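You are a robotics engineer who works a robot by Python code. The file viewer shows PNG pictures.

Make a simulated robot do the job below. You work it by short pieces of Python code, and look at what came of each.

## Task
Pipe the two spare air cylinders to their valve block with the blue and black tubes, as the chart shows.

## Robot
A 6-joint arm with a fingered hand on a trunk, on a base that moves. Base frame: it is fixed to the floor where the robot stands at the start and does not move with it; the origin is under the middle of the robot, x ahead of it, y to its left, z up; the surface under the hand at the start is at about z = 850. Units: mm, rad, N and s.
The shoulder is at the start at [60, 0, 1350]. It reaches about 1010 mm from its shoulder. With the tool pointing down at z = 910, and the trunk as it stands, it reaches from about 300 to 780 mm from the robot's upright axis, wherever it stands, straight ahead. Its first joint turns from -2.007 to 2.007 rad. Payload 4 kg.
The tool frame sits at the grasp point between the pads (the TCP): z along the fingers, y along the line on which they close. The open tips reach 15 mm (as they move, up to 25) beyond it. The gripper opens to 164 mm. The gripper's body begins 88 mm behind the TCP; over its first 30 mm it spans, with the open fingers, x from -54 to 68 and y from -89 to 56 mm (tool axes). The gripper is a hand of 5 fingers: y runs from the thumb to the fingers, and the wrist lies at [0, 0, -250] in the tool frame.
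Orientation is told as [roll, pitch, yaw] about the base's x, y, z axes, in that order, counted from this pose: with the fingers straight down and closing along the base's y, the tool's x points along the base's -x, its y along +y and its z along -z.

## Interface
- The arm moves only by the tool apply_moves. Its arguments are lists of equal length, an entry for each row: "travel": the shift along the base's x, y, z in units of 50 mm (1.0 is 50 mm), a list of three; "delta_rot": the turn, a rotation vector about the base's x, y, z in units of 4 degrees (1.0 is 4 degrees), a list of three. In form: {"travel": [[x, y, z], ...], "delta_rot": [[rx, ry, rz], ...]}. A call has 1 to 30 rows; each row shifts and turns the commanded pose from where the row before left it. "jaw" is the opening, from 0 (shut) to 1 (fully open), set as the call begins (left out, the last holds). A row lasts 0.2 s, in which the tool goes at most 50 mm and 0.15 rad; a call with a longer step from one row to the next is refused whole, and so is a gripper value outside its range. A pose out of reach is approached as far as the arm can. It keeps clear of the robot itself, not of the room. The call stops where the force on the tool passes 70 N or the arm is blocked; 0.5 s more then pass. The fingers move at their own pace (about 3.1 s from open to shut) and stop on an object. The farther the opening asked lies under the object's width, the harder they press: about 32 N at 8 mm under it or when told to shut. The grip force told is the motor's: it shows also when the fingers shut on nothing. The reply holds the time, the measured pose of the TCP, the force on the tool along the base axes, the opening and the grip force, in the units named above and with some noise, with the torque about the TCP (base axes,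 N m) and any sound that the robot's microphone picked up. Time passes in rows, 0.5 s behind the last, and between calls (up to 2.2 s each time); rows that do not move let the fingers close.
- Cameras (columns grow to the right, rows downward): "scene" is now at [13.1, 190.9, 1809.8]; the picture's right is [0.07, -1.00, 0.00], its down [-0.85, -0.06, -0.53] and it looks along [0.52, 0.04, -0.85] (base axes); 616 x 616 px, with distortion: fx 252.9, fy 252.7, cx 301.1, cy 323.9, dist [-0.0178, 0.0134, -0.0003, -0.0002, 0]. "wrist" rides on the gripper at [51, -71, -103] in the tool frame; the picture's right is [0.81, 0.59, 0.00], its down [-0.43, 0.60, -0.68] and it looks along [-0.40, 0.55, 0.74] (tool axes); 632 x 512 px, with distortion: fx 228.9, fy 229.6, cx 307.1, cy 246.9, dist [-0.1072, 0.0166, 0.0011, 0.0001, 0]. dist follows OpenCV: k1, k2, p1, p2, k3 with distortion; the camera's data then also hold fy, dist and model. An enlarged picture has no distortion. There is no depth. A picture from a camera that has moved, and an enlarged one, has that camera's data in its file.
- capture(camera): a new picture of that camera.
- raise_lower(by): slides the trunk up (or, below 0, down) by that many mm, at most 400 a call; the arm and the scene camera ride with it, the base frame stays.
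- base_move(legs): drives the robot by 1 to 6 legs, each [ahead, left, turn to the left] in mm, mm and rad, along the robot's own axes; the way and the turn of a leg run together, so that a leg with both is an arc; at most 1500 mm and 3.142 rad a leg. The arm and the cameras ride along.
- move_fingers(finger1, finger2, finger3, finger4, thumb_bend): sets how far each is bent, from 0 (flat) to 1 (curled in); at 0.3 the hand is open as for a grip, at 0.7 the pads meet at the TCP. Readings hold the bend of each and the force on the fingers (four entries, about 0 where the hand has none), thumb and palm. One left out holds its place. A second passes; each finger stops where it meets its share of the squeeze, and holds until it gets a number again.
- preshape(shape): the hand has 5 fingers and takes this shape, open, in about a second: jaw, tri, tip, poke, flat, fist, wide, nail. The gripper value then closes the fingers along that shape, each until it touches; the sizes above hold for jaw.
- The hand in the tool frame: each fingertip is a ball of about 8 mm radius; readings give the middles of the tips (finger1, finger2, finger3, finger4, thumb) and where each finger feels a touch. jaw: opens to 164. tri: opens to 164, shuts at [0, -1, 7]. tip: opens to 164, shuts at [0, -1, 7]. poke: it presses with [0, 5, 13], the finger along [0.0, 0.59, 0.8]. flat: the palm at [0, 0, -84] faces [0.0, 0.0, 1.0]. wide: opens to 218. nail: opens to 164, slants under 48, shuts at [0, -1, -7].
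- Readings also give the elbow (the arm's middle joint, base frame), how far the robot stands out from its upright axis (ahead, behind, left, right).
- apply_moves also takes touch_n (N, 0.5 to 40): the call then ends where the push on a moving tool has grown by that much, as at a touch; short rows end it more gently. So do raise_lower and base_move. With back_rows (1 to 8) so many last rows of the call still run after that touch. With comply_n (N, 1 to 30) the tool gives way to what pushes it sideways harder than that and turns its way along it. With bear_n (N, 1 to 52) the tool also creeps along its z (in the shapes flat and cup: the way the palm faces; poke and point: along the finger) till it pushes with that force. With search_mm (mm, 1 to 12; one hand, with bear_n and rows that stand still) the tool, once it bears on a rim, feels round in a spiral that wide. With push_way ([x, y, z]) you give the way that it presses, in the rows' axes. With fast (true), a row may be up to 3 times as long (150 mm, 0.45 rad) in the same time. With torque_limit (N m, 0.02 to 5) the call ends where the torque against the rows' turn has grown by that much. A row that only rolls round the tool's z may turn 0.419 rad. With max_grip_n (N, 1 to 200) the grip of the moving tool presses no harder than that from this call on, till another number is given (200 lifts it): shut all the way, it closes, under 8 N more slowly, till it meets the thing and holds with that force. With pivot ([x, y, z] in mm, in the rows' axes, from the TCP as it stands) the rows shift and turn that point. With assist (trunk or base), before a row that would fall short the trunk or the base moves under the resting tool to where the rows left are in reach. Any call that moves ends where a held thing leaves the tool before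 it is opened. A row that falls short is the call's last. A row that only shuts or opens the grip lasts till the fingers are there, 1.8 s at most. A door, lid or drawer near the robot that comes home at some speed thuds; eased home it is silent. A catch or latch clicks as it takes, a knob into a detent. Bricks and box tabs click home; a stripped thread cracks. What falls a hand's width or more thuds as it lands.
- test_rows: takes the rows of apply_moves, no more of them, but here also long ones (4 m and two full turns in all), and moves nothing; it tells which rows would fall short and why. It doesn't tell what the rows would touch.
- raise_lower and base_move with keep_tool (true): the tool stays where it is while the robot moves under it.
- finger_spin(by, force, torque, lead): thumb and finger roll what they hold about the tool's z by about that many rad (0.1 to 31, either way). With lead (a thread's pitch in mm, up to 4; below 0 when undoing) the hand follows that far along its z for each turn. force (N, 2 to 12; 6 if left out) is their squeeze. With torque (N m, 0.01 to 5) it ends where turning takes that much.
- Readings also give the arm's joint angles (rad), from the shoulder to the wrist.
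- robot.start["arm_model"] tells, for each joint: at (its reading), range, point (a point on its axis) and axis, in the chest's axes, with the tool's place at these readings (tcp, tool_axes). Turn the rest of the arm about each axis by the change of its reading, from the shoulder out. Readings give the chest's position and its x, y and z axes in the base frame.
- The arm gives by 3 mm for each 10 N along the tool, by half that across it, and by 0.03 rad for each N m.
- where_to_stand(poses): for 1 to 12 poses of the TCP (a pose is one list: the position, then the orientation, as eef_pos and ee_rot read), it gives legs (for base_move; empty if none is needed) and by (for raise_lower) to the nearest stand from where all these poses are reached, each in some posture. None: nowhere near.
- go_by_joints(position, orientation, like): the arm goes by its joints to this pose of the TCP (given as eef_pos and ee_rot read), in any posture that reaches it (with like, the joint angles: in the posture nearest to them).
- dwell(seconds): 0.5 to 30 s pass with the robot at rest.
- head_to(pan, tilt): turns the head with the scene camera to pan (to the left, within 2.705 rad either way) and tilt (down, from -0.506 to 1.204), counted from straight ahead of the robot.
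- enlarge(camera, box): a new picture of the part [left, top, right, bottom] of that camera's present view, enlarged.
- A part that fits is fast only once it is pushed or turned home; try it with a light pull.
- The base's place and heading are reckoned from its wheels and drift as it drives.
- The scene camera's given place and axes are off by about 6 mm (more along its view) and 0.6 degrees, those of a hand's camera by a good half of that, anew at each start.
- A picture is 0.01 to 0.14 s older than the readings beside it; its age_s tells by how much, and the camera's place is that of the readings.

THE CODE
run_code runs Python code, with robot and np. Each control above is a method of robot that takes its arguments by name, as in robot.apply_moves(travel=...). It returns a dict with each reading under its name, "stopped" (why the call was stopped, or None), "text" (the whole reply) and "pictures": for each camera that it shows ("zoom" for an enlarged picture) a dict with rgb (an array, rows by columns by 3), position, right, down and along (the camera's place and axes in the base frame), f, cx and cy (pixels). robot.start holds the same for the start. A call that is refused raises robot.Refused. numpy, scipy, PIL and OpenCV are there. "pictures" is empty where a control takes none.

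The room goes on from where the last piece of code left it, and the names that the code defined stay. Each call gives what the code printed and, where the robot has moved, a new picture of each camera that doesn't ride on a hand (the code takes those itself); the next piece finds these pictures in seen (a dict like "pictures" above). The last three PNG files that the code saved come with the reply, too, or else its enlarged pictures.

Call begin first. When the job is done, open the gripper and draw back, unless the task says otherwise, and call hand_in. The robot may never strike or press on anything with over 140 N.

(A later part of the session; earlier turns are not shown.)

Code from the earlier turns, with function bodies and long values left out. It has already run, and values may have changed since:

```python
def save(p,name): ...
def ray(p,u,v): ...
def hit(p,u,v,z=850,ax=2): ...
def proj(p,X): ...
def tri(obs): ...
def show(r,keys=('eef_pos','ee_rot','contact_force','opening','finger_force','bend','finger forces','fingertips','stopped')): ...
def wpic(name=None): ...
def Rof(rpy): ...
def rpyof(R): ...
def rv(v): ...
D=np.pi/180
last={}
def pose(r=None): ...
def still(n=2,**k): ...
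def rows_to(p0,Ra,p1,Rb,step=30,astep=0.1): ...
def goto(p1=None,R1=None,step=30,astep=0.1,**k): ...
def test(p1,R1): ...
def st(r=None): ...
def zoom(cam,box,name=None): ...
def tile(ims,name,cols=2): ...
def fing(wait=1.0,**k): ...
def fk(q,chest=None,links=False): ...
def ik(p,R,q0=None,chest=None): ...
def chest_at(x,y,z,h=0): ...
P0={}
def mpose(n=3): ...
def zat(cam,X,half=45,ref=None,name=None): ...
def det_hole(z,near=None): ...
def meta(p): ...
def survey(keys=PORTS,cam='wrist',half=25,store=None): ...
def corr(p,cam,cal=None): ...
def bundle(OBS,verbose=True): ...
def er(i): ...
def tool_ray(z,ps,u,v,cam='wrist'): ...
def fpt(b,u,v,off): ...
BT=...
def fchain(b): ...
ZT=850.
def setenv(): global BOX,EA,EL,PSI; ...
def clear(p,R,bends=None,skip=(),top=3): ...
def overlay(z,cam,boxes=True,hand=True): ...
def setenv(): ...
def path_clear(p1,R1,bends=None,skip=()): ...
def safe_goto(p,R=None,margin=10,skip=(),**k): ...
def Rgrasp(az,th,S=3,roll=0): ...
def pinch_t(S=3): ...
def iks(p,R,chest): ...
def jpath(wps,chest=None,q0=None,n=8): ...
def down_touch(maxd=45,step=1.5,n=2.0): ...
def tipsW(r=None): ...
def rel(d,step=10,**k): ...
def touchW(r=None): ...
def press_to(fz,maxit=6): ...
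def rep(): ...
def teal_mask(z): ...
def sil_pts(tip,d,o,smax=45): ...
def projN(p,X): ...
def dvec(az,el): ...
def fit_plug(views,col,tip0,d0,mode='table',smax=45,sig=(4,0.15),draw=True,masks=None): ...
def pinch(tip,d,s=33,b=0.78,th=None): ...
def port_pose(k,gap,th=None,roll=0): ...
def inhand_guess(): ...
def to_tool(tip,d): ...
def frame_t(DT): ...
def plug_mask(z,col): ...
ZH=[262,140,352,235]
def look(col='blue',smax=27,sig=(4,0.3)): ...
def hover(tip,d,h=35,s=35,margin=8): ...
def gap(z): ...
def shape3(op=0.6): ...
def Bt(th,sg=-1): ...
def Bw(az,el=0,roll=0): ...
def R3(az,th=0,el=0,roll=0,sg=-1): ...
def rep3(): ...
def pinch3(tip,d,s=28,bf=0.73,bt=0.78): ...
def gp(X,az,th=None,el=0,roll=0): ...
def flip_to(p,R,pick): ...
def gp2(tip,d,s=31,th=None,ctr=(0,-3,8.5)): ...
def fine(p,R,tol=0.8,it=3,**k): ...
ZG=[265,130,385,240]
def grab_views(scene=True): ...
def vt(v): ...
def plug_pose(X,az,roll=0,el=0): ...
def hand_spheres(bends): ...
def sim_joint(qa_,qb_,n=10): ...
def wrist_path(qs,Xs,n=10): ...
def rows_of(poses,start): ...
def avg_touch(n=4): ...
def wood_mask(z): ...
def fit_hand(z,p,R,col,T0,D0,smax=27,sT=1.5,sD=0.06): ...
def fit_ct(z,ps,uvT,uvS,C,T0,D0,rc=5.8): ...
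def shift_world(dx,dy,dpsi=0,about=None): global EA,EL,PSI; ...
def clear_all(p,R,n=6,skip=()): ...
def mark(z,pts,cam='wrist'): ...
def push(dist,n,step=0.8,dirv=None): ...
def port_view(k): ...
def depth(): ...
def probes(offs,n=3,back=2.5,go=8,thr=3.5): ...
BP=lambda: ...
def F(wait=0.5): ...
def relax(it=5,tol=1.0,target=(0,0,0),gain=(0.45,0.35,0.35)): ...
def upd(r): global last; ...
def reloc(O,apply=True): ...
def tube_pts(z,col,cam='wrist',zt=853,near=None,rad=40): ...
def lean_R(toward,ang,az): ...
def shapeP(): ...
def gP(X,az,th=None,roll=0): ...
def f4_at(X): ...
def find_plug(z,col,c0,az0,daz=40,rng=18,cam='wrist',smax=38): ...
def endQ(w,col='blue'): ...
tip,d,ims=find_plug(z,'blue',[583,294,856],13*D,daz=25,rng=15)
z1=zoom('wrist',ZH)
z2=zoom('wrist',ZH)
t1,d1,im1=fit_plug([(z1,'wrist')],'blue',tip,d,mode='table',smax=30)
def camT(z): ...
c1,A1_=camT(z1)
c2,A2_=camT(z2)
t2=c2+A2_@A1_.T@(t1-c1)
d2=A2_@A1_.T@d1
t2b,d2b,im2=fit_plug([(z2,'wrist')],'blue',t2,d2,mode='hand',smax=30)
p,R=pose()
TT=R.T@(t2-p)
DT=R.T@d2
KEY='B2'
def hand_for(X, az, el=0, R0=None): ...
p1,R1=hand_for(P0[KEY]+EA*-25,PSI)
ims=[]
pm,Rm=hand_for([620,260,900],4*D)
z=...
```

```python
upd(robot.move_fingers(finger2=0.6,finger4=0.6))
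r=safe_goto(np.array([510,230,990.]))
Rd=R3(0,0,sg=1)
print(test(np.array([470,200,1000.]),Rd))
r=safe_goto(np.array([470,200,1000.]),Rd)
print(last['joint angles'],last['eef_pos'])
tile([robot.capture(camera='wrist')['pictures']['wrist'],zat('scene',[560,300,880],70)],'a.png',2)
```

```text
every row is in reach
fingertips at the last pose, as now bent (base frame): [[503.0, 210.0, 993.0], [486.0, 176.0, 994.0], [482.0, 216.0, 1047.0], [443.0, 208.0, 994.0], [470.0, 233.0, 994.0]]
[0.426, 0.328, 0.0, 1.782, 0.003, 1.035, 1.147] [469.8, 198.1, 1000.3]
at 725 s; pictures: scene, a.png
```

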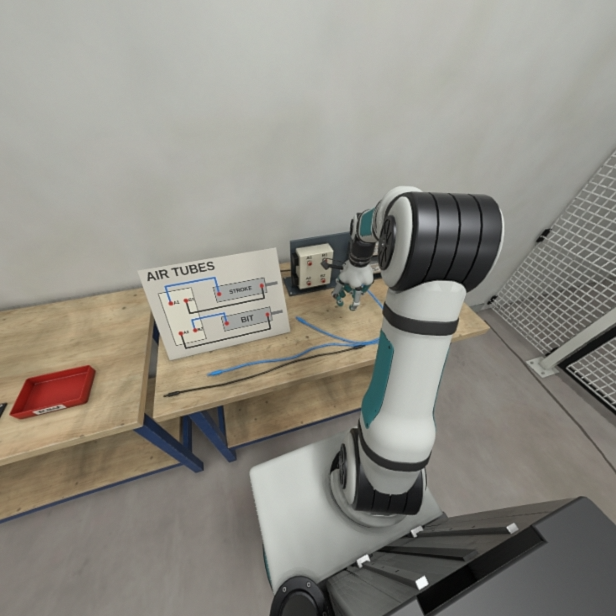

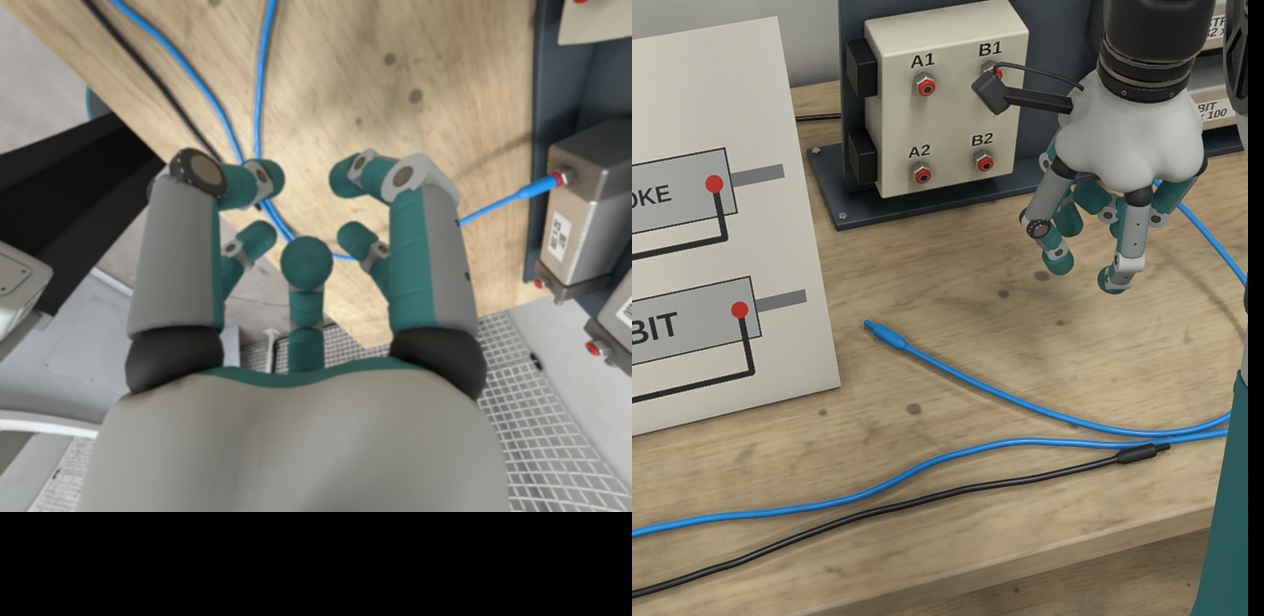

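```python
fing(finger1=0.4,finger2=0.4,finger4=0.4,thumb_bend=0.4,wait=0.5); fing(finger3=0.4,wait=1.5)
upd(robot.preshape(shape='nail')); print(last['bend'],last['fingertips'],last['opening'])
def jaw(j,n=3,**k):
    r=upd(robot.apply_moves(travel=[[0,0,0]]*n,delta_rot=[[0,0,0]]*n,jaw=j,**k)); print('jaw',j,r['opening'],r.get('bend'),r['fingertips'],r['finger forces'],r.get('shape')); return r
ims=[]
jaw(0.3,12); ims.append(zat('scene',pose()[0]+[0,0,40],35))
jaw(0.135,4); ims.append(zat('scene',pose()[0]+[0,0,40],35)); ims.append(zoom('wrist',[200,100,420,320]))
jaw(0.073,4); ims.append(zoom('wrist',[200,100,420,320]))
fing(finger4=1.0,wait=2.0); ims.append(zat('scene',pose()[0]+[0,0,40],35)); ims.append(zoom('wrist',[200,100,420,320]))
tile(ims,'a.png',3)
```

```text
{'finger1': 0.4, 'finger2': 0.4, 'finger4': 0.4, 'thumb_bend': 0.4} -> [0.4, 0.4, 1.0, 0.4, 0.42] [[65.5, -22.4, 6.6], [41.5, 55.7, 6.8], [12.0, -16.3, -46.8], [-65.7, -21.0, 6.4], [0.8, -69.8, 6.1]] [0.0, 0.0, 0.1, 0.0, 0.0, 0.0] 66.1 
{'finger3': 0.4} -> [0.4, 0.4, 0.4, 0.4, 0.41] [[65.5, -22.4, 6.6], [41.5, 55.7, 6.8], [-41.8, 55.9, 7.7], [-65.7, -21.0, 6.4], [0.1, -69.3, 6.2]] [0.0, 0.1, 0.0, 0.0, 0.0, 0.0] 66.1 
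[0.04, 0.3, 0.3, 0.1, 0.31] [[111.3, -36.7, -9.4], [52.6, 73.7, 6.4], [-53.2, 72.9, 5.2], [-109.9, -35.2, -7.8], [0.0, -88.5, 7.0]] 162.1
jaw 0.3 49.0 [0.0, 0.62, 0.63, 0.0, 0.52] [[112.5, -36.6, -11.2], [18.7, 24.9, -6.7], [-18.9, 25.7, -7.2], [-113.0, -37.1, -10.8], [0.2, -33.4, -7.3]] [0.1, 0.0, 0.0, 0.0, 0.0, 0.1] nail
jaw 0.135 23.0 [0.0, 0.71, 0.71, 0.0, 0.58] [[112.9, -37.1, -10.0], [11.6, 14.6, -8.1], [-11.2, 14.8, -7.8], [-111.8, -35.1, -10.7], [0.3, -19.3, -8.4]] [0.0, 0.1, 0.0, 0.0, 0.0, 0.0] nail
jaw 0.073 12.2 [0.08, 0.72, 0.72, 0.0, 0.61] [[109.1, -35.7, -7.7], [7.9, 11.8, -6.9], [-8.4, 12.6, -7.2], [-111.9, -35.3, -9.7], [-0.1, -14.2, -8.3]] [0.1, 0.0, 0.0, 0.0, 0.0, 0.1] nail
{'finger4': 1.0} -> [0.07, 0.72, 0.72, 0.86, 0.6] [[108.4, -35.0, -7.1], [7.2, 13.0, -6.1], [-8.4, 12.6, -7.2], [17.8, 5.9, -16.3], [0.0, -13.5, -7.0]] [0.0, 0.1, 0.0, 0.1, 0.0, 0.0] 95.9
at 741 s; pictures: scene, a.png
```

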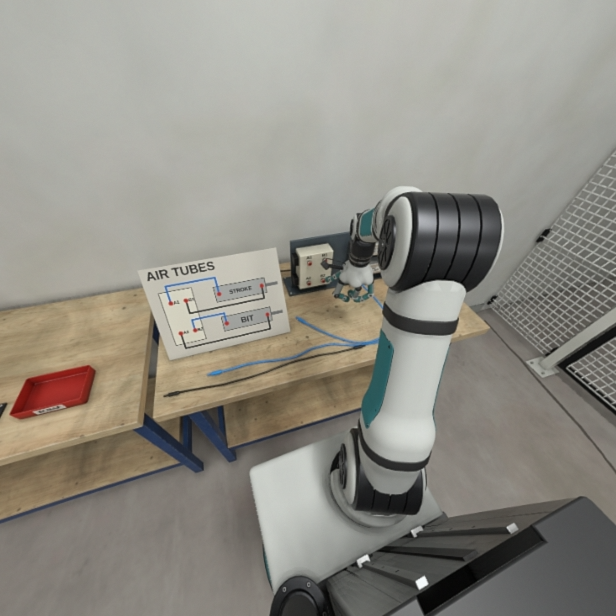

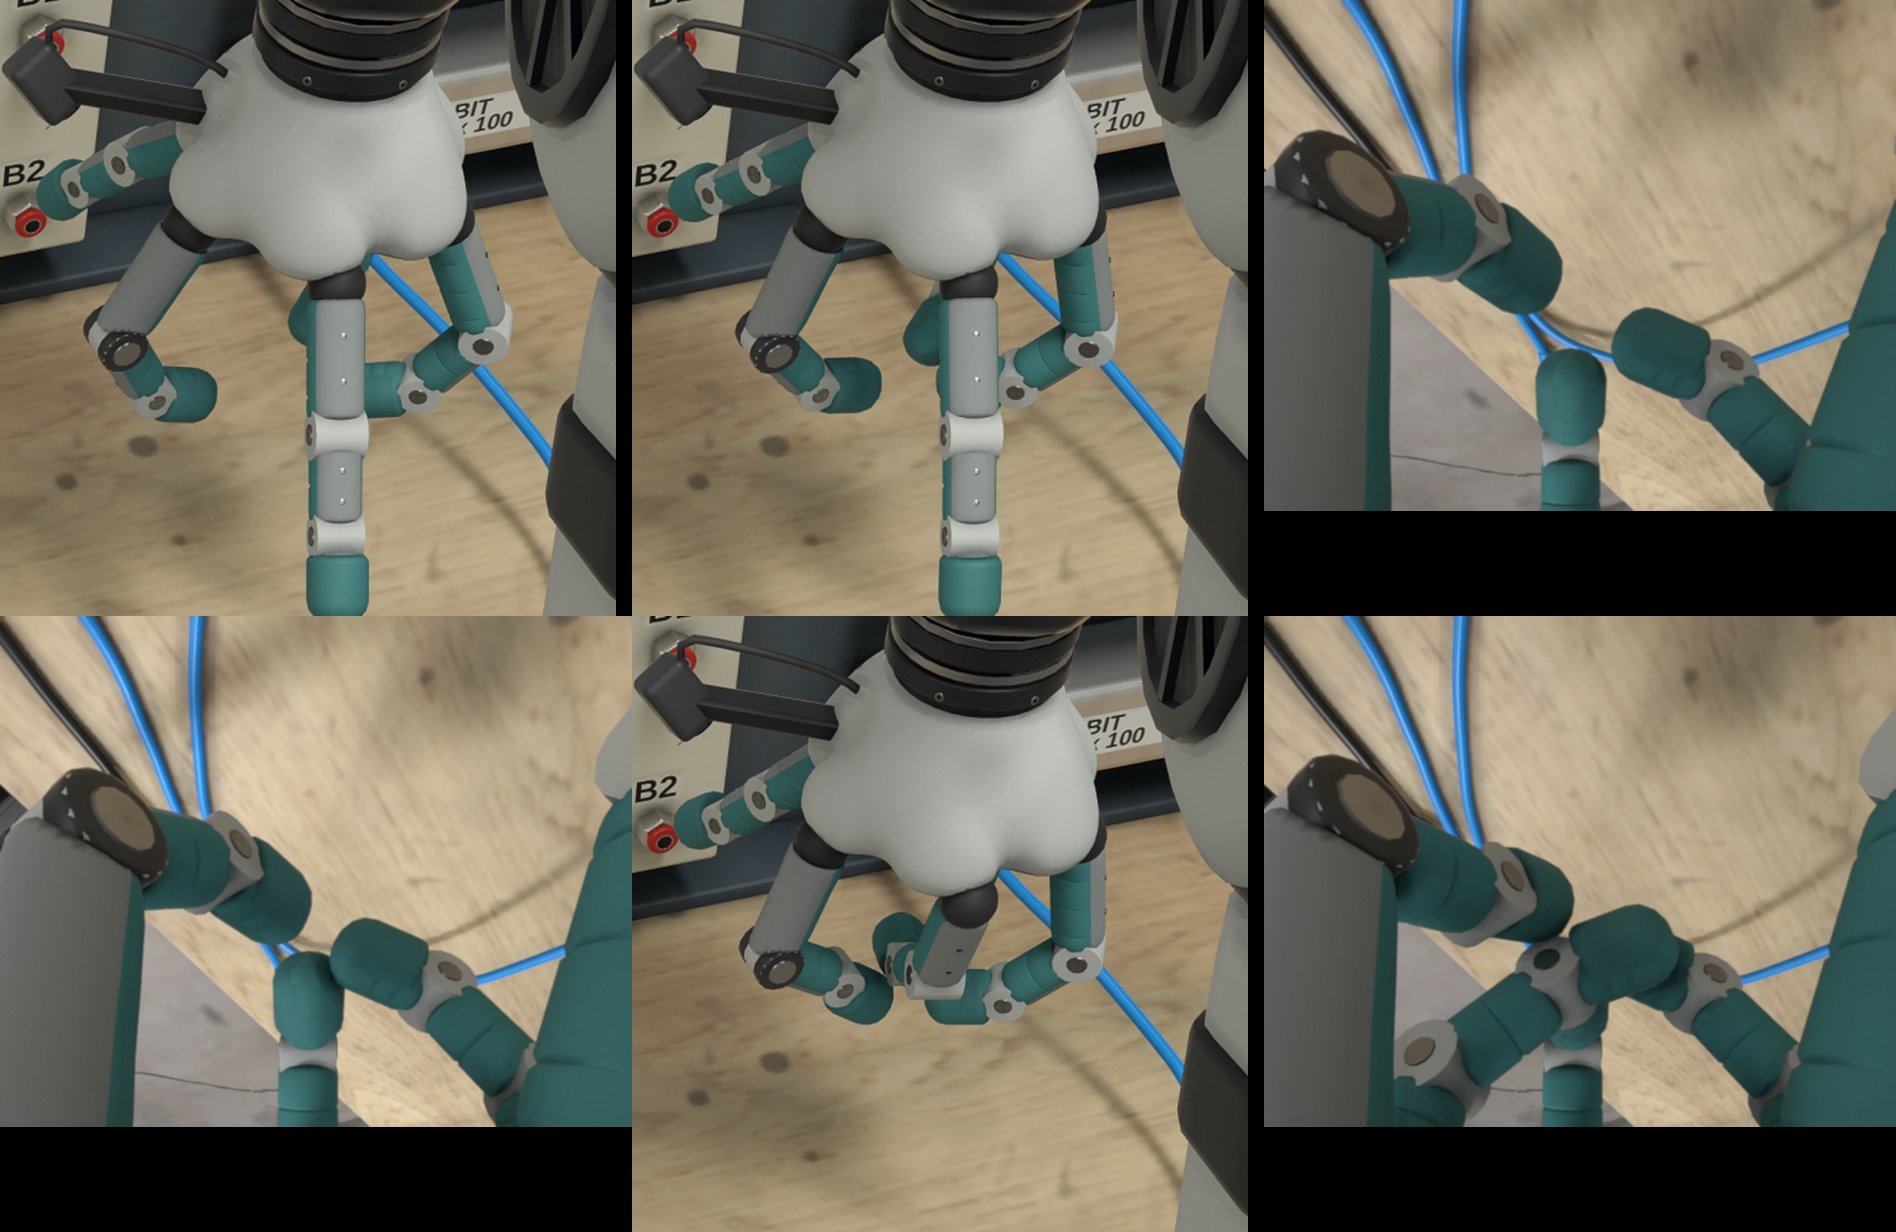

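```python
fing(finger4=0.3,wait=2.0)
fing(finger1=0.4,finger2=0.4,finger3=0.4,finger4=0.4,thumb_bend=0.4,wait=1.0)
fing(finger4=1.0,wait=2.0); fing(finger1=1.0,wait=2.0)
fing(finger2=0.615,finger3=0.615,thumb_bend=0.635,wait=0.5)
zs=zat('scene',[560,345,856],22); cs=corr(zs,'scene')
m=plug_mask(zs,'blue'); ys,xs_=np.nonzero(m); Wp=np.array([hit(cs,u,v,856) for u,v in zip(xs_[::7],ys[::7])])
i=np.argmax(Wp[:,0]+Wp[:,1]); print(Wp[i])
c0=Wp[np.linalg.norm(Wp-Wp[i],axis=1)<45].mean(0); print(c0)
tip,d,ims=find_plug(zs,'blue',c0,45*D,cam='scene')
for sg in (1,-1):
  for th in (0,5,10,15):
    R1=R3(np.arctan2(d[1],d[0]),th*D,sg=sg); X=tip-d*29; X[2]=860; p1=X-R1@[0,0,7.]
    print(sg,th,clear_all(p1,R1,3,skip=('table',)))
tile([ims[0],robot.capture(camera='wrist')['pictures']['wrist']],'a.png',2)
```

```text
{'finger4': 0.3} -> [0.07, 0.72, 0.72, 0.3, 0.61] [[108.4, -35.0, -7.1], [7.7, 11.6, -6.6], [-8.4, 12.6, -7.2], [-86.4, -28.7, 7.2], [0.0, -13.5, -7.0]] [0.0, 0.0, 0.0, 0.0, 0.1, 0.0] 96.0 
{'finger1': 0.4, 'finger2': 0.4, 'finger3': 0.4, 'finger4': 0.4, 'thumb_bend': 0.4} -> [0.37, 0.4, 0.4, 0.4, 0.39] [[70.9, -23.3, 6.2], [39.3, 55.5, 7.3], [-40.9, 55.2, 6.0], [-66.0, -21.4, 5.5], [0.0, -70.2, 6.8]] [0.0, 0.0, 0.0, 0.0, 0.0, 0.1] 69.6 
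{'finger4': 1.0} -> [0.4, 0.4, 0.4, 1.0, 0.42] [[65.3, -21.5, 6.1], [39.3, 55.5, 7.3], [-40.9, 55.2, 6.0], [19.6, 6.9, -45.8], [0.0, -70.2, 6.8]] [0.0, 0.1, 0.0, 0.1, 0.1, 0.0] 66.5 
{'finger1': 1.0} -> [0.9, 0.4, 0.4, 1.0, 0.42] [[-11.9, 4.6, -29.8], [39.3, 55.5, 7.3], [-40.9, 55.2, 6.0], [21.7, 6.5, -54.1], [0.0, -70.2, 6.8]] [0.1, 0.0, 0.0, 0.0, 0.1, 0.0] 69.0 
{'finger2': 0.615, 'finger3': 0.615, 'thumb_bend': 0.635} -> [0.91, 0.61, 0.61, 1.0, 0.63] [[-13.8, 5.5, -30.2], [15.4, 22.2, 6.7], [-16.4, 22.1, 6.6], [21.7, 6.3, -53.1], [0.3, -21.8, 5.7]] [0.0, 0.1, 0.0, 0.0, 0.0, 0.0] 32.7 
[583.5 353.2 856. ]
[562.  340.2 856. ]
search score 0.27 plug tip [582.9 352.1 856. ] az 29.7 el -0.0 med res 0.13 n 59
1 0 [(1.6, 'chart', 'cam'), (5.6, 'chart', 'body'), (6.6, 'chart', 'f1.0')]
1 5 [(10.1, 'chart', 'f5.1'), (11.1, 'chart', 'f1.0'), (11.6, 'chart', 'cam')]
1 10 [(11.9, 'chart', 'f5.1'), (14.4, 'chart', 'f5.2'), (16.3, 'chart', 'f5.0')]
1 15 [(13.5, 'chart', 'f5.1'), (15.2, 'chart', 'f5.2'), (19.6, 'chart', 'f5.0')]
-1 0 [(-9.7, 'chart', 'f3.0'), (-7.9, 'chart', 'f3.1'), (3.4, 'chart', 'body')]
-1 5 [(-8.8, 'chart', 'f3.0'), (-8.8, 'chart', 'f3.1'), (10.3, 'chart', 'f3.2')]
-1 10 [(-6.5, 'chart', 'f3.0'), (-6.5, 'chart', 'f3.1'), (9.4, 'chart', 'f3.2')]
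-1 15 [(-3.5, 'chart', 'f3.0'), (-3.5, 'chart', 'f3.1'), (8.8, 'chart', 'f3.2')]
at 755 s; pictures: scene, a.png
```

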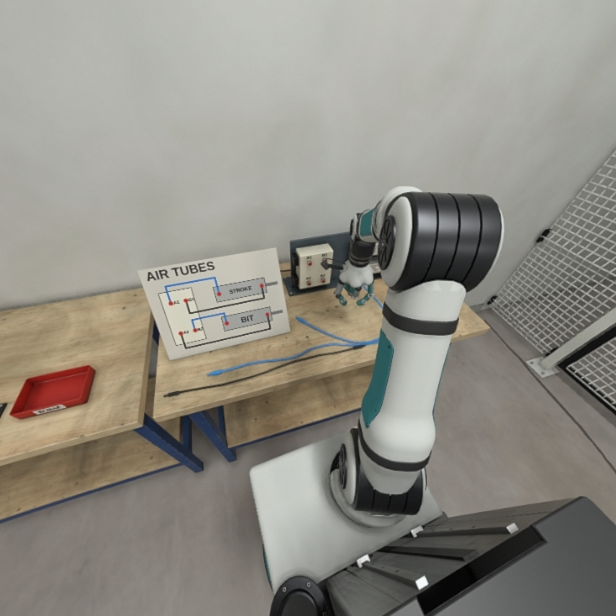

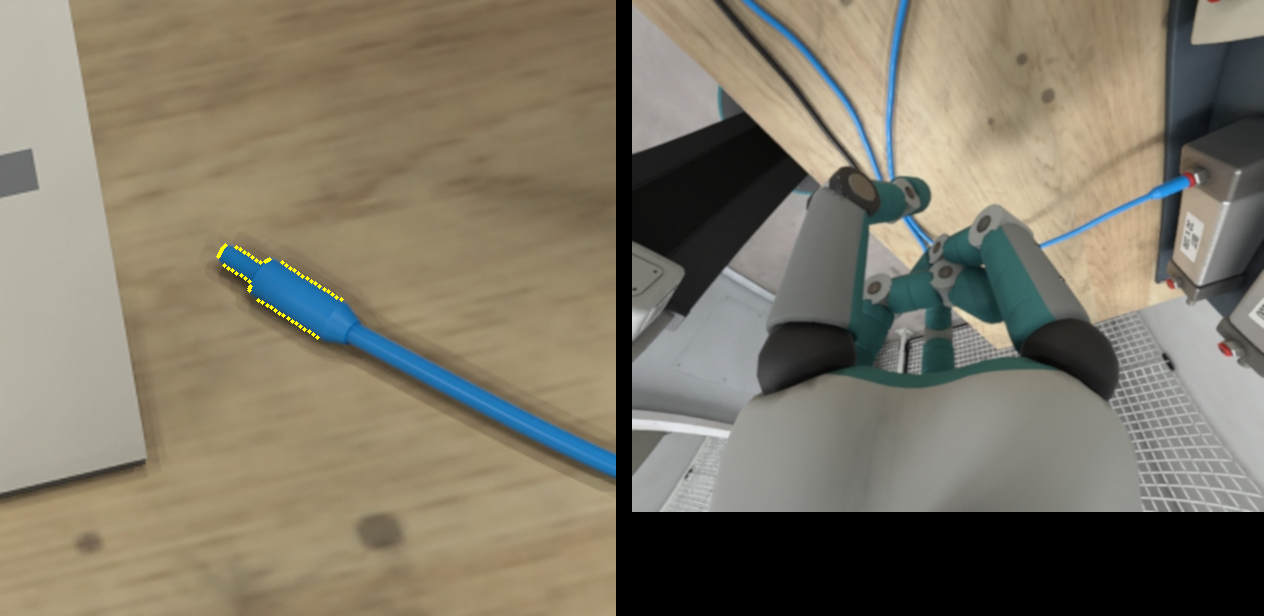

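```python
def clr(p,R,bends,skip=()):
    S,N=hand_spheres(bends); W=S[:,:3]@R.T+p; best=(1e9,)
    for b,(c,Rb,h) in BOX.items():
        if b in skip: continue
        q=np.abs((W-c)@Rb)-h; dd=np.linalg.norm(np.maximum(q,0),axis=1)+np.minimum(q.max(1),0)-S[:,3]; i=dd.argmin()
        if dd[i]<best[0]: best=(round(float(dd[i]),1),b,N[i])
    return best
B3=[0.91,0.68,0.68,1.0,0.68]
def hp(k,dep,th,roll,sg,s=29,el=0,off=10.5):
    R=R3(PSI,th,el,roll,sg); d_=dvec(PSI,el); return P0[k]+EA*dep-d_*s-R@np.array([0,0,off]),R
for k in ('B2','A2','BR','B1','A1','SL','SR'):
  for th in (0,6,12):
    out=[]
    for sg in (1,-1):
        best=max(((clr(*hp(k,6,th*D,r*D,sg),B3,skip=('fit'+k,)),r) for r in range(-90,91,5)),key=lambda x:x[0][0]); out.append((sg,best))
    print(k,th,out)
for k in ('B1','A1','SL','SR'):
    print(k,[(sg,th,clr(*hp(k,14,th*D,0,sg),B3,skip=('fit'+k,))) for sg in (1,-1) for th in (0,6)])
```

```text
B2 0 [(1, ((-11.1, 'block', 'f1.0'), 40)), (-1, ((-4.7, 'fitSL', 'wrist'), 40))]
B2 6 [(1, ((-2.3, 'cyl', 'body'), 65)), (-1, ((2.2, 'fitB1', 'f3.0'), 40))]
B2 12 [(1, ((7.6, 'fitSL', 'body'), 65)), (-1, ((10.5, 'fitSL', 'body'), 45))]
A2 0 [(1, ((-0.2, 'chart', 'wrist'), -75)), (-1, ((-7.2, 'chart', 'cam'), -80))]
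A2 6 [(1, ((-5.4, 'fitA1', 'f2.0'), -25)), (-1, ((-6.8, 'block', 'f4.0'), 65))]
A2 12 [(1, ((2.6, 'fitA1', 'f2.0'), -20)), (-1, ((2.2, 'block', 'f4.0'), -25))]
BR 0 [(1, ((1.3, 'rods', 'f1.0'), 55)), (-1, ((1.3, 'cyl', 'f3.0'), 55))]
BR 6 [(1, ((9.2, 'rods', 'cam'), 60)), (-1, ((10.3, 'cyl', 'f3.1'), 70))]
BR 12 [(1, ((16.5, 'cyl', 'f1.0'), 60)), (-1, ((14.9, 'cyl', 'f3.1'), 70))]
B1 0 [(1, ((8.3, 'block', 'f2.1'), -5)), (-1, ((8.5, 'block', 'f3.1'), 10))]
B1 6 [(1, ((12.0, 'block', 'f2.1'), -10)), (-1, ((12.4, 'block', 'f3.1'), 15))]
B1 12 [(1, ((15.7, 'block', 'f2.1'), -10)), (-1, ((16.3, 'block', 'f3.1'), 20))]
A1 0 [(1, ((6.9, 'block', 'f2.1'), -5)), (-1, ((7.3, 'block', 'f3.1'), 10))]
A1 6 [(1, ((10.5, 'block', 'f1.0'), -10)), (-1, ((11.1, 'block', 'f3.1'), 15))]
A1 12 [(1, ((14.0, 'block', 'f2.1'), -5)), (-1, ((14.8, 'block', 'f3.1'), 15))]
SL 0 [(1, ((8.3, 'cyl', 'f2.1'), -5)), (-1, ((11.9, 'cyl', 'f3.1'), -15))]
SL 6 [(1, ((11.8, 'cyl', 'f1.0'), -10)), (-1, ((15.3, 'cyl', 'f4.0'), -25))]
SL 12 [(1, ((15.6, 'cyl', 'f1.0'), -15)), (-1, ((18.1, 'cyl', 'f3.1'), -30))]
SR 0 [(1, ((10.3, 'cyl', 'f1.0'), 65)), (-1, ((9.4, 'cyl', 'f3.1'), 40))]
SR 6 [(1, ((14.6, 'cyl', 'f1.0'), 65)), (-1, ((13.0, 'cyl', 'f3.1'), 40))]
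SR 12 [(1, ((17.3, 'cyl', 'f2.1'), 65)), (-1, ((15.7, 'cyl', 'f3.1'), 20))]
B1 [(1, 0, (0.2, 'block', 'f2.1')), (1, 6, (3.5, 'block', 'f2.1')), (-1, 0, (0.2, 'block', 'f3.1')), (-1, 6, (3.5, 'block', 'f3.1'))]
A1 [(1, 0, (-0.8, 'block', 'f2.1')), (1, 6, (2.4, 'block', 'f2.1')), (-1, 0, (-0.8, 'block', 'f3.1')), (-1, 6, (2.4, 'block', 'f3.1'))]
SL [(1, 0, (0.3, 'cyl', 'f2.1')), (1, 6, (3.5, 'cyl', 'f2.1')), (-1, 0, (1.5, 'cyl', 'f3.1')), (-1, 6, (4.5, 'cyl', 'f3.1'))]
SR [(1, 0, (1.0, 'cyl', 'f2.1')), (1, 6, (3.9, 'cyl', 'f2.1')), (-1, 0, (-0.4, 'cyl', 'f3.1')), (-1, 6, (2.9, 'cyl', 'f3.1'))]
at 755 s; pictures: none, as the robot has not moved
```

```python
az=np.arctan2(d[1],d[0]); R1=R3(az,5*D,sg=1); X=tip-d*30; X[2]=860; pg=X-R1@[0,0,7.]
r=safe_goto(pg+[-45,-35,40],R1,margin=8,skip=('table',))
r=safe_goto(pg+[-14,-10,16],R1,margin=8,skip=('table',),step=10)
w=robot.capture(camera='wrist')['pictures']['wrist']; z=zat('wrist',tip-d*20,55,w)
tip,d,ims=find_plug(z,'blue',tip-d*27,az,daz=20,rng=15)
zs=zat('scene',[560,345,900],45)
print(last['joint angles'])
tile([ims[0],w,zs],'a.png',3)
```

```text
search score 0.38 plug tip [582.2 351.8 856. ] az 30.0 el 0.0 med res 0.07 n 59
[0.183, 0.543, 0.0, 1.798, 0.087, 0.735, 0.808]
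at 758 s; pictures: scene, a.png
```

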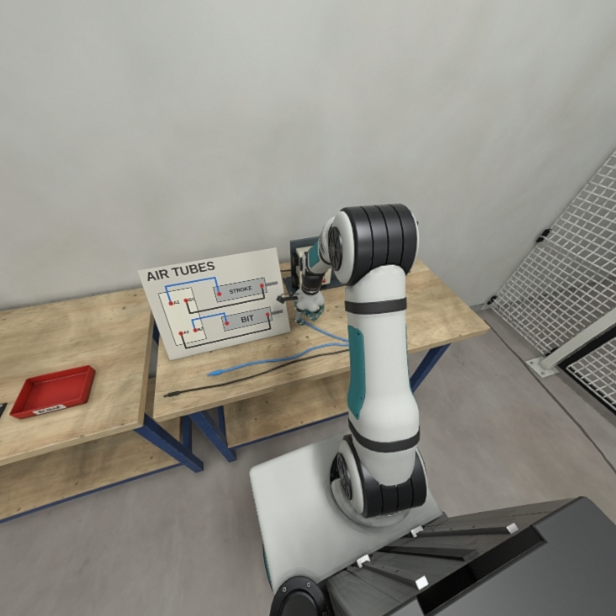

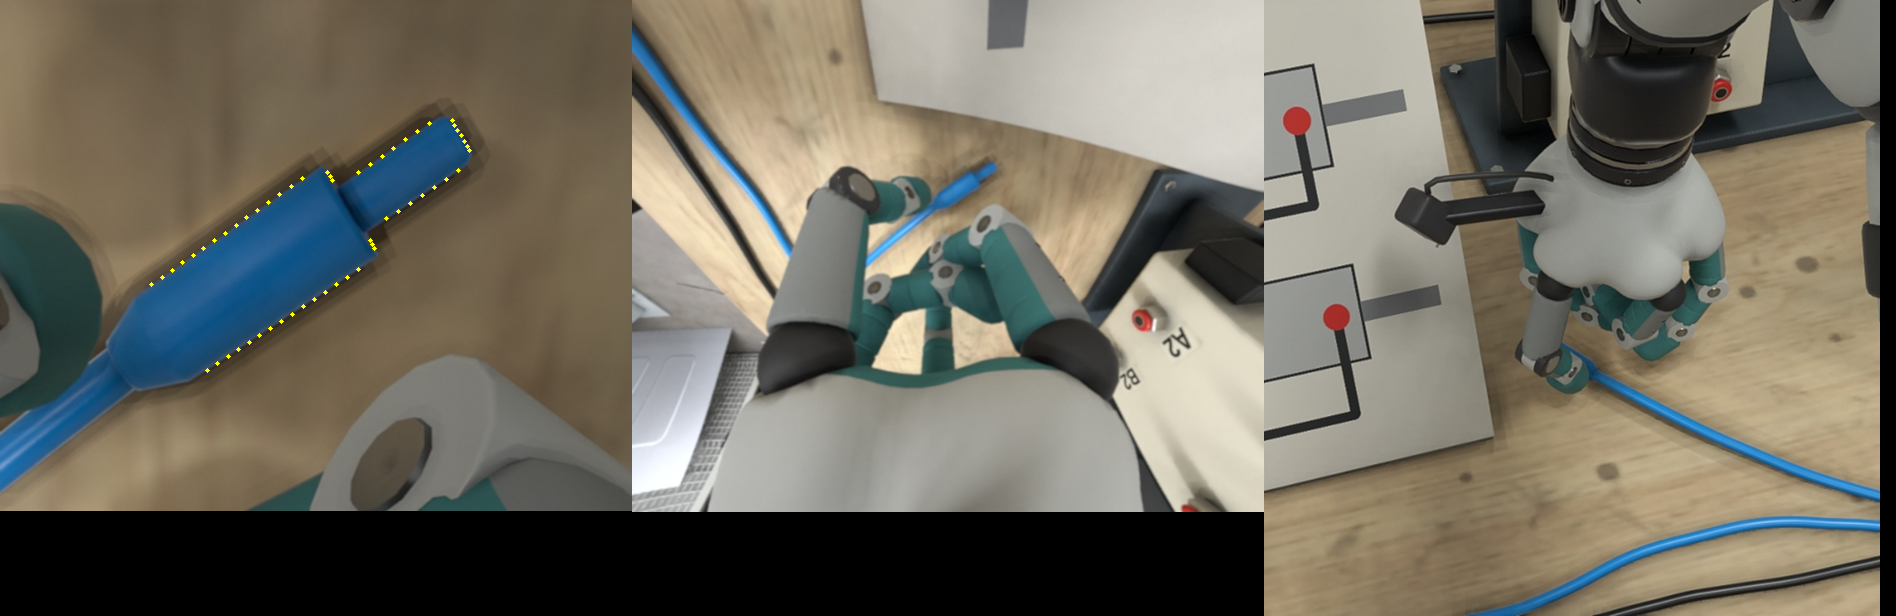

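```python
def pinch3b(tip,d,s=29.5,th=5*D,sg=1,bf=0.73,bt=0.78,squeeze=True):
    R1=R3(np.arctan2(d[1],d[0]),th,sg=sg); X=tip-d*s; X[2]=ZT+10; pg=X-R1@np.array([0,0,7.])
    if abs(last['bend'][1]-0.615)>0.02: upd(robot.move_fingers(finger2=0.615,finger3=0.615,thumb_bend=0.635))
    fine(pg+[0,0,6],R1,it=2)
    down_touch(15,0.7,1.5); rel([0,0,0.8]); rep3()
    upd(robot.move_fingers(finger2=0.652,finger3=0.652,thumb_bend=0.67)); rep3()
    down_touch(4,0.35,1.2); rep3()
    if squeeze: upd(robot.move_fingers(finger2=bf,finger3=bf,thumb_bend=bt)); rep3()
pinch3b(tip,d)
print(tipsW(),touchW())
z1=zoom('wrist',ZG); P1=pose()
rel([-4,-4,8],3); rep3()
z2=zoom('wrist',ZG)
tile([z1,z2],'a.png',2)
```

```text
z 867.1 F None bend [0.91, 0.61, 0.61, 1.0, 0.63] ff [0.0, 0.0, 0.1, 0.0, 0.0, 0.1] tips [[15.4, 22.2, 6.7], [-15.3, 21.2, 5.6], [0.3, -21.8, 5.7]] touch []
 z 867.0 F [-0.12, 0.2, -0.31] bend [0.91, 0.65, 0.65, 1.0, 0.69] ff [0.0, 0.0, 0.1, 0.0, 0.1, 0.1] tips [[10.3, 15.1, 6.5], [-10.7, 14.8, 6.6], [-0.6, -12.5, 5.5]] touch []
 z 866.8 F None bend [0.91, 0.65, 0.65, 1.0, 0.69] ff [0.0, 0.1, 2.7, 0.1, 0.1, 0.1] tips [[10.3, 15.1, 6.5], [-9.6, 14.4, 7.4], [-0.1, -10.3, -2.3]] touch [[-13.7, 10.7, 15.7]]
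 z 866.5 F [0.62, -0.53, 2.18] bend [0.91, 0.69, 0.68, 1.0, 0.83] ff [0.1, 0.1, 4.6, 0.0, 0.0, 0.0] tips [[6.5, 6.3, 6.8], [-7.9, 8.9, 7.1], [-0.1, 9.0, -7.9]] touch [[-7.2, 9.3, 8.2]]
[[546.7 322.2 897.4]
 [566.1 333.9 860.3]
 [555.  324.5 858.8]
 [575.9 338.5 923.3]
 [560.7 327.8 874.4]] [None, None, array([555.9, 324.5, 857.8]), None, None]
 z 873.8 F None bend [0.92, 0.69, 0.68, 1.0, 0.79] ff [0.0, 0.1, 0.0, 0.0, 0.0, 0.0] tips [[7.0, 6.1, 7.2], [-7.5, 7.5, 7.6], [-0.1, 9.0, -7.9]] touch []
at 769 s; pictures: scene, a.png
```

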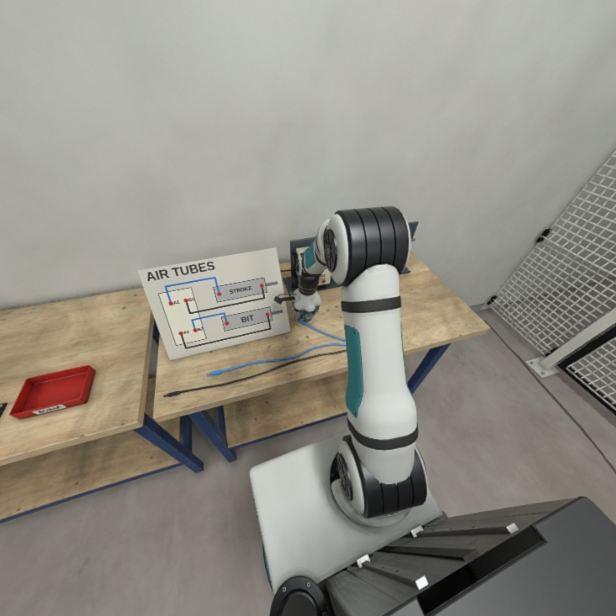

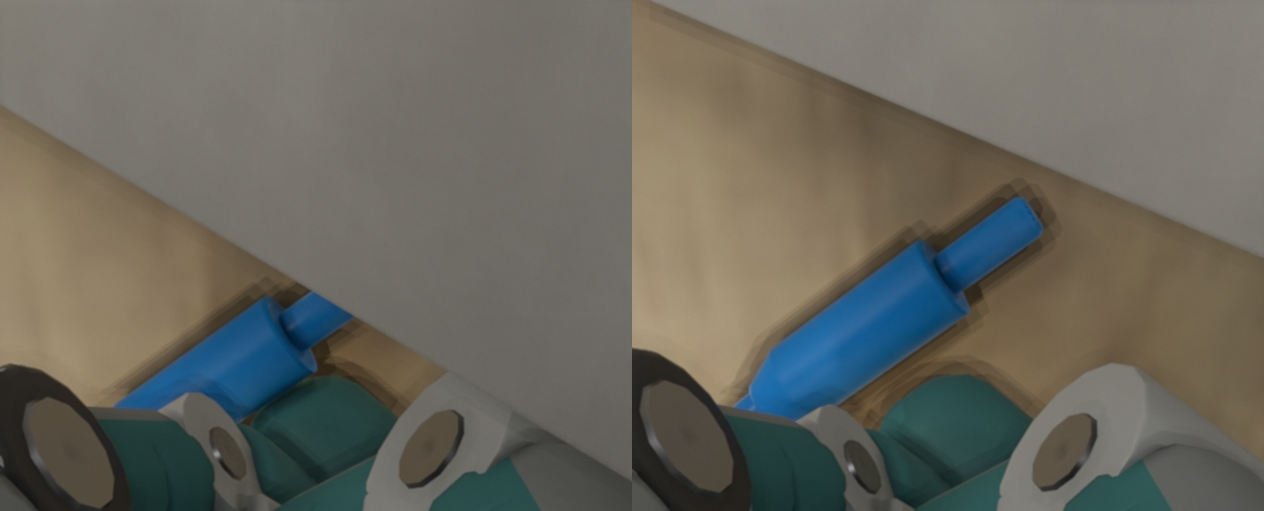

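```python
rel([-25,-20,25],10)
upd(robot.move_fingers(finger2=0.58,finger3=0.58,thumb_bend=0.55)); upd(robot.dwell(seconds=1))
for b in (0.6,0.635,0.66,0.67,0.68,0.7,0.73,0.78,0.6):
    upd(robot.move_fingers(thumb_bend=b)); a=(last['bend'][4],last['fingertips'][4]); upd(robot.dwell(seconds=0.7)); print(b,a,last['bend'][4],last['fingertips'][4],last['finger forces'][4])
print(BT)
tile([robot.capture(camera='wrist')['pictures']['wrist']],'a.png',1)
```

```text
0.6 (0.6, [-0.1, -28.7, 7.0]) 0.6 [-0.1, -28.7, 7.0] 0.0
0.635 (0.63, [0.4, -22.8, 7.5]) 0.63 [0.4, -22.8, 7.5] 0.1
0.66 (0.68, [0.4, -15.7, 5.2]) 0.68 [0.1, -14.5, 6.1] 0.0
0.67 (0.69, [-1.1, -13.3, 5.9]) 0.69 [-1.1, -13.3, 5.9] 0.0
0.68 (0.7, [0.5, -11.2, 5.3]) 0.7 [0.5, -11.2, 5.3] 0.1
0.7 (0.71, [0.3, -7.0, 5.8]) 0.71 [0.3, -7.0, 5.8] 0.0
0.73 (0.75, [-0.6, -1.7, 2.8]) 0.75 [-0.6, -1.7, 2.8] 0.0
0.78 (0.8, [0.6, 6.2, -2.3]) 0.8 [0.6, 6.2, -2.3] 0.0
0.6 (0.6, [-0.6, -27.2, 6.3]) 0.6 [0.2, -29.0, 6.2] 0.0
[[  0.  118.  -10. ]
 [  0.1 114.5  -7. ]
 [  0.3  89.5   6.7]
 [  0.5  49.2   7. ]
 [  0.7   8.    7. ]
 [  0.8  -9.   -8.6]
 [  0.9 -17.7 -27.3]
 [  1.  -21.  -47. ]]
at 788 s; pictures: scene, a.png
```

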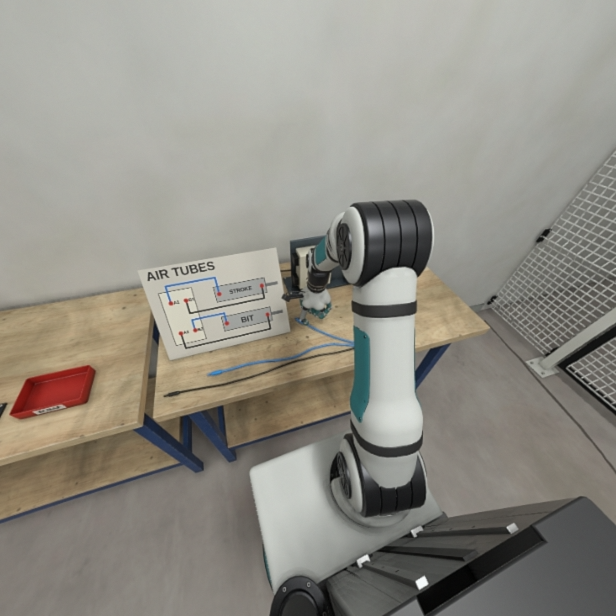

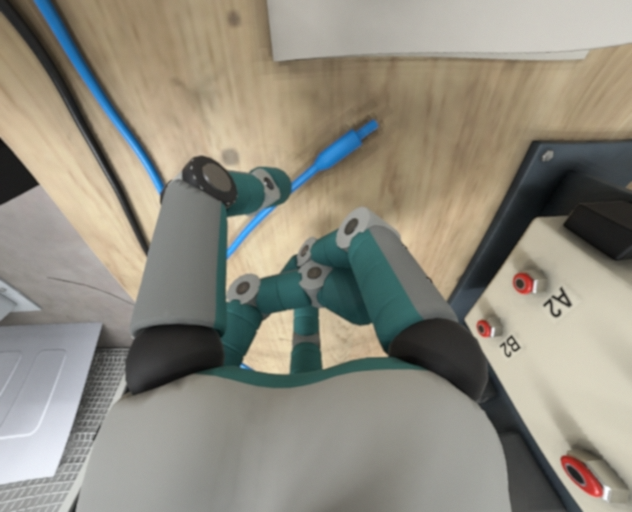

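```python
r=safe_goto(np.array([470,230,985.]),R3(0,0,sg=1),margin=8,skip=('table',))
fing(finger2=0.4,finger3=0.4,thumb_bend=0.4,wait=0); fing(finger1=0.4,wait=1.5); fing(finger4=0.4,wait=1.5)
upd(robot.preshape(shape='jaw')); jaw(0.7,5)
fing(finger1=0.4,finger2=0.4,finger3=0.4,finger4=0.4,thumb_bend=0.4,wait=0.5)
fing(finger4=1.0,wait=2.0); fing(finger1=1.0,wait=2.0)
fing(finger2=0.615,finger3=0.615,thumb_bend=0.635,wait=0.5)
zs=zat('scene',[560,345,856],22)
tip,d,ims=find_plug(zs,'blue',[556,342,856],30*D,cam='scene')
for th,ro in ((0,0),(2,0),(5,0),(5,-3)):
    R1=R3(np.arctan2(d[1],d[0]),th*D,roll=ro*D,sg=1); X=tip-d*29; X[2]=860; p1=X-R1@[0,0,7.]
    print(th,ro,clear_all(p1,R1,3,skip=('table',)))
tile([ims[0]],'a.png',1)
```

```text
{'finger2': 0.4, 'finger3': 0.4, 'thumb_bend': 0.4} -> [0.91, 0.41, 0.41, 1.0, 0.42] [[-13.1, 7.0, -32.0], [39.7, 55.2, 6.6], [-39.5, 54.0, 7.2], [22.3, 7.6, -55.1], [0.8, -69.3, 5.9]] [0.0, 0.1, 0.1, 0.1, 0.0, 0.0] 71.1 
{'finger1': 0.4} -> [0.4, 0.4, 0.4, 1.0, 0.42] [[65.4, -21.1, 7.1], [41.0, 55.6, 7.4], [-41.0, 55.7, 7.2], [19.9, 6.8, -46.8], [0.8, -69.3, 5.9]] [0.0, 0.1, 0.0, 0.1, 0.0, 0.0] 66.5 
{'finger4': 0.4} -> [0.4, 0.4, 0.4, 0.4, 0.41] [[65.4, -21.1, 7.1], [41.0, 55.6, 7.4], [-41.0, 55.7, 7.2], [-65.6, -21.3, 6.4], [0.8, -69.3, 5.9]] [0.0, 0.0, 0.0, 0.0, 0.0, 0.0] 66.4 
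jaw 0.7 115.2 [0.42, 0.42, 0.42, 0.42, 0.42] [[61.6, -20.4, 7.7], [38.0, 52.0, 7.2], [-38.1, 52.6, 7.3], [-61.5, -19.5, 7.2], [0.3, -65.2, 6.8]] [0.1, 0.0, 0.1, 0.0, 0.1, 0.0] jaw
{'finger1': 0.4, 'finger2': 0.4, 'finger3': 0.4, 'finger4': 0.4, 'thumb_bend': 0.4} -> [0.4, 0.4, 0.4, 0.4, 0.41] [[66.0, -21.1, 6.9], [41.0, 56.6, 7.6], [-41.5, 56.8, 6.3], [-66.0, -21.5, 6.6], [0.4, -68.5, 7.5]] [0.1, 0.0, 0.1, 0.0, 0.1, 0.0] 66.7 
{'finger4': 1.0} -> [0.4, 0.4, 0.4, 1.0, 0.41] [[66.0, -21.1, 6.9], [41.0, 56.6, 7.6], [-41.5, 56.8, 6.3], [20.4, 5.6, -46.4], [0.1, -69.9, 8.1]] [0.1, 0.0, 0.1, 0.0, 0.0, 0.1] 66.4 
{'finger1': 1.0} -> [0.9, 0.4, 0.4, 1.0, 0.41] [[-14.3, 4.7, -28.2], [41.0, 56.6, 7.6], [-41.5, 56.8, 6.3], [21.9, 7.1, -52.4], [0.1, -69.9, 8.1]] [0.0, 0.0, 0.0, 0.0, 0.2, 0.0] 69.2 
{'finger2': 0.615, 'finger3': 0.615, 'thumb_bend': 0.635} -> [0.9, 0.61, 0.61, 1.0, 0.63] [[-14.3, 4.7, -28.2], [15.8, 20.5, 7.2], [-16.1, 22.4, 7.7], [21.9, 7.1, -52.4], [0.2, -22.8, 5.7]] [0.1, 0.1, 0.0, 0.0, 0.0, 0.0] 31.6 
search score 0.28 plug tip [578.9 356.9 856. ] az 31.1 el -0.0 med res 0.15 n 59
0 0 [(1.7, 'chart', 'f1.0'), (1.9, 'chart', 'body'), (6.8, 'chart', 'f5.1')]
2 0 [(3.6, 'chart', 'f1.0'), (5.1, 'chart', 'body'), (7.5, 'chart', 'f5.1')]
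5 0 [(6.6, 'chart', 'f1.0'), (8.6, 'chart', 'f5.1'), (10.2, 'chart', 'body')]
5 -3 [(2.8, 'chart', 'f1.0'), (7.4, 'chart', 'f5.1'), (7.9, 'chart', 'body')]
at 809 s; pictures: scene, a.png
```

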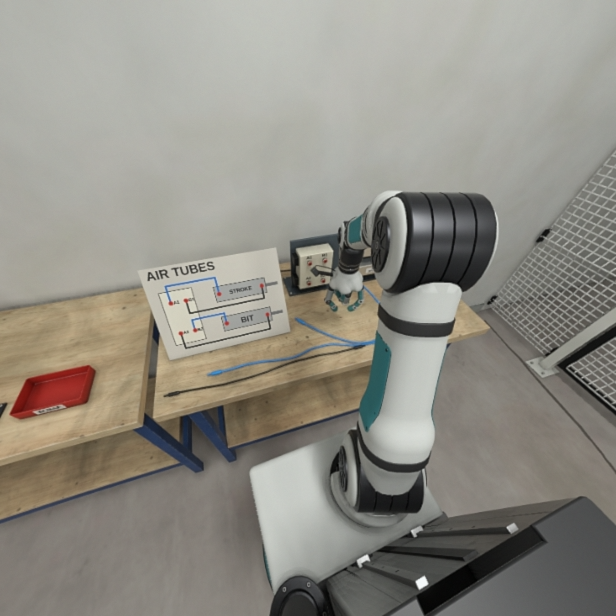

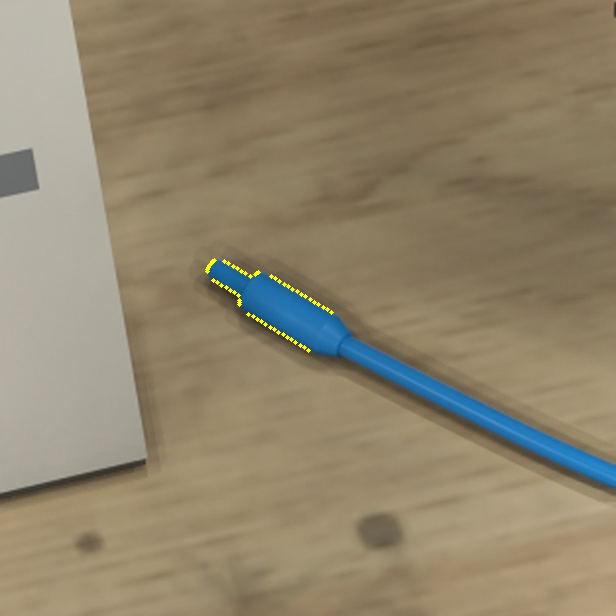

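```python
az=np.arctan2(d[1],d[0]); R1=R3(az,7*D,sg=1); X=tip-d*30; X[2]=860; lf=np.array([-d[1],d[0],0]); pg=X-R1@[0,0,7.]-lf*3
r=safe_goto(pg+[-45,-35,40],R1,margin=8,skip=('table',))
r=safe_goto(pg+[-8,-6,14],R1,margin=8,skip=('table',),step=10)
upd(robot.move_fingers(finger2=0.6,finger3=0.6,thumb_bend=0.635))
fine(pg+[0,0,6],R1,it=2); down_touch(15,0.7,1.5); rel([0,0,0.8]); rep3()
z1=zoom('wrist',ZG)
rel(-lf*14,2); rep3(); z2=zoom('wrist',ZG)
tile([z1,z2],'a.png',2)
```

```text
z 868.5 F None bend [0.9, 0.6, 0.6, 1.0, 0.63] ff [0.1, 0.0, 0.0, 0.0, 0.0, 0.0] tips [[16.9, 23.5, 7.2], [-16.2, 24.1, 7.2], [0.2, -22.8, 5.7]] touch []
 z 870.2 F None bend [0.9, 0.6, 0.6, 1.0, 0.63] ff [0.0, 0.1, 0.0, 0.1, 0.0, 0.1] tips [[16.9, 23.5, 7.2], [-16.9, 22.6, 5.5], [0.0, -20.0, 5.5]] touch []
at 820 s; pictures: scene, a.png
```

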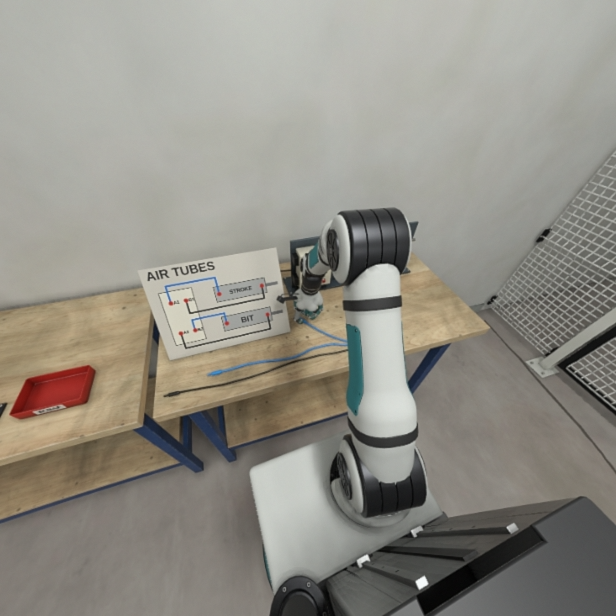

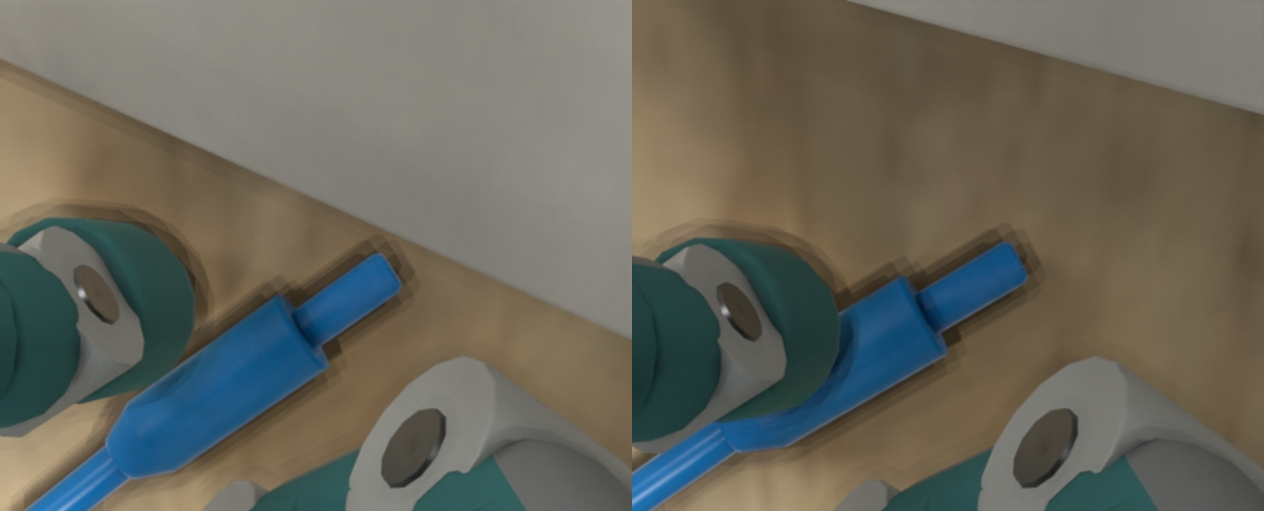

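```python
rel([0,0,5],2); rel(lf*6,3)
z=zoom('wrist',ZG)
tip,d,ims=find_plug(z,'blue',tip-d*27-lf*4,az,daz=15,rng=12)
for s in (28,31):
  for th,ro in ((0,0),(2,0),(2,-3),(4,-4)):
    R1=R3(np.arctan2(d[1],d[0]),th*D,roll=ro*D,sg=1); X=tip-d*s; X[2]=860; p1=X-R1@[0,0,7.]
    T=np.array(last['fingertips'])@R1.T+p1
    print(s,th,ro,clear_all(p1,R1,3,skip=('table',)),T[[1,2,4],2])
print(last['eef_pos'],tipsW())
tile([ims[0],robot.capture(camera='wrist')['pictures']['wrist'],zat('scene',[560,360,930],45)],'a.png',3)
```

```text
search score 0.36 plug tip [584.2 348.9 856. ] az 26.7 el 0.0 med res 0.06 n 53
28 0 0 [(-4.1, 'chart', 'cam'), (5.0, 'chart', 'body'), (5.8, 'chart', 'f5.1')] [859.8 861.5 860.3]
28 2 0 [(0.0, 'chart', 'cam'), (6.8, 'chart', 'f5.1'), (7.9, 'chart', 'f5.0')] [860.4 860.9 860.3]
28 2 -3 [(0.6, 'chart', 'cam'), (5.1, 'chart', 'f5.1'), (5.4, 'chart', 'body')] [861.6 862.1 859.1]
28 4 -4 [(4.9, 'chart', 'cam'), (5.6, 'chart', 'f5.1'), (6.7, 'chart', 'body')] [862.6 861.9 858.7]
31 0 0 [(-1.8, 'chart', 'cam'), (7.6, 'chart', 'body'), (8.1, 'chart', 'f5.1')] [859.8 861.5 860.3]
31 2 0 [(2.3, 'chart', 'cam'), (9.1, 'chart', 'f5.1'), (10.6, 'chart', 'f5.0')] [860.4 860.9 860.3]
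31 2 -3 [(2.9, 'chart', 'cam'), (7.4, 'chart', 'body'), (7.5, 'chart', 'f5.1')] [861.6 862.1 859.1]
31 4 -4 [(7.2, 'chart', 'cam'), (8.1, 'chart', 'f5.1'), (8.3, 'chart', 'f1.0')] [862.6 861.9 858.7]
[558.2, 330.6, 873.9] [[545.5 317.5 900.2]
 [585.5 319.6 868.9]
 [556.1 302.9 866.4]
 [575.  332.5 928.6]
 [547.  350.8 867.2]]
at 822 s; pictures: scene, a.png
```

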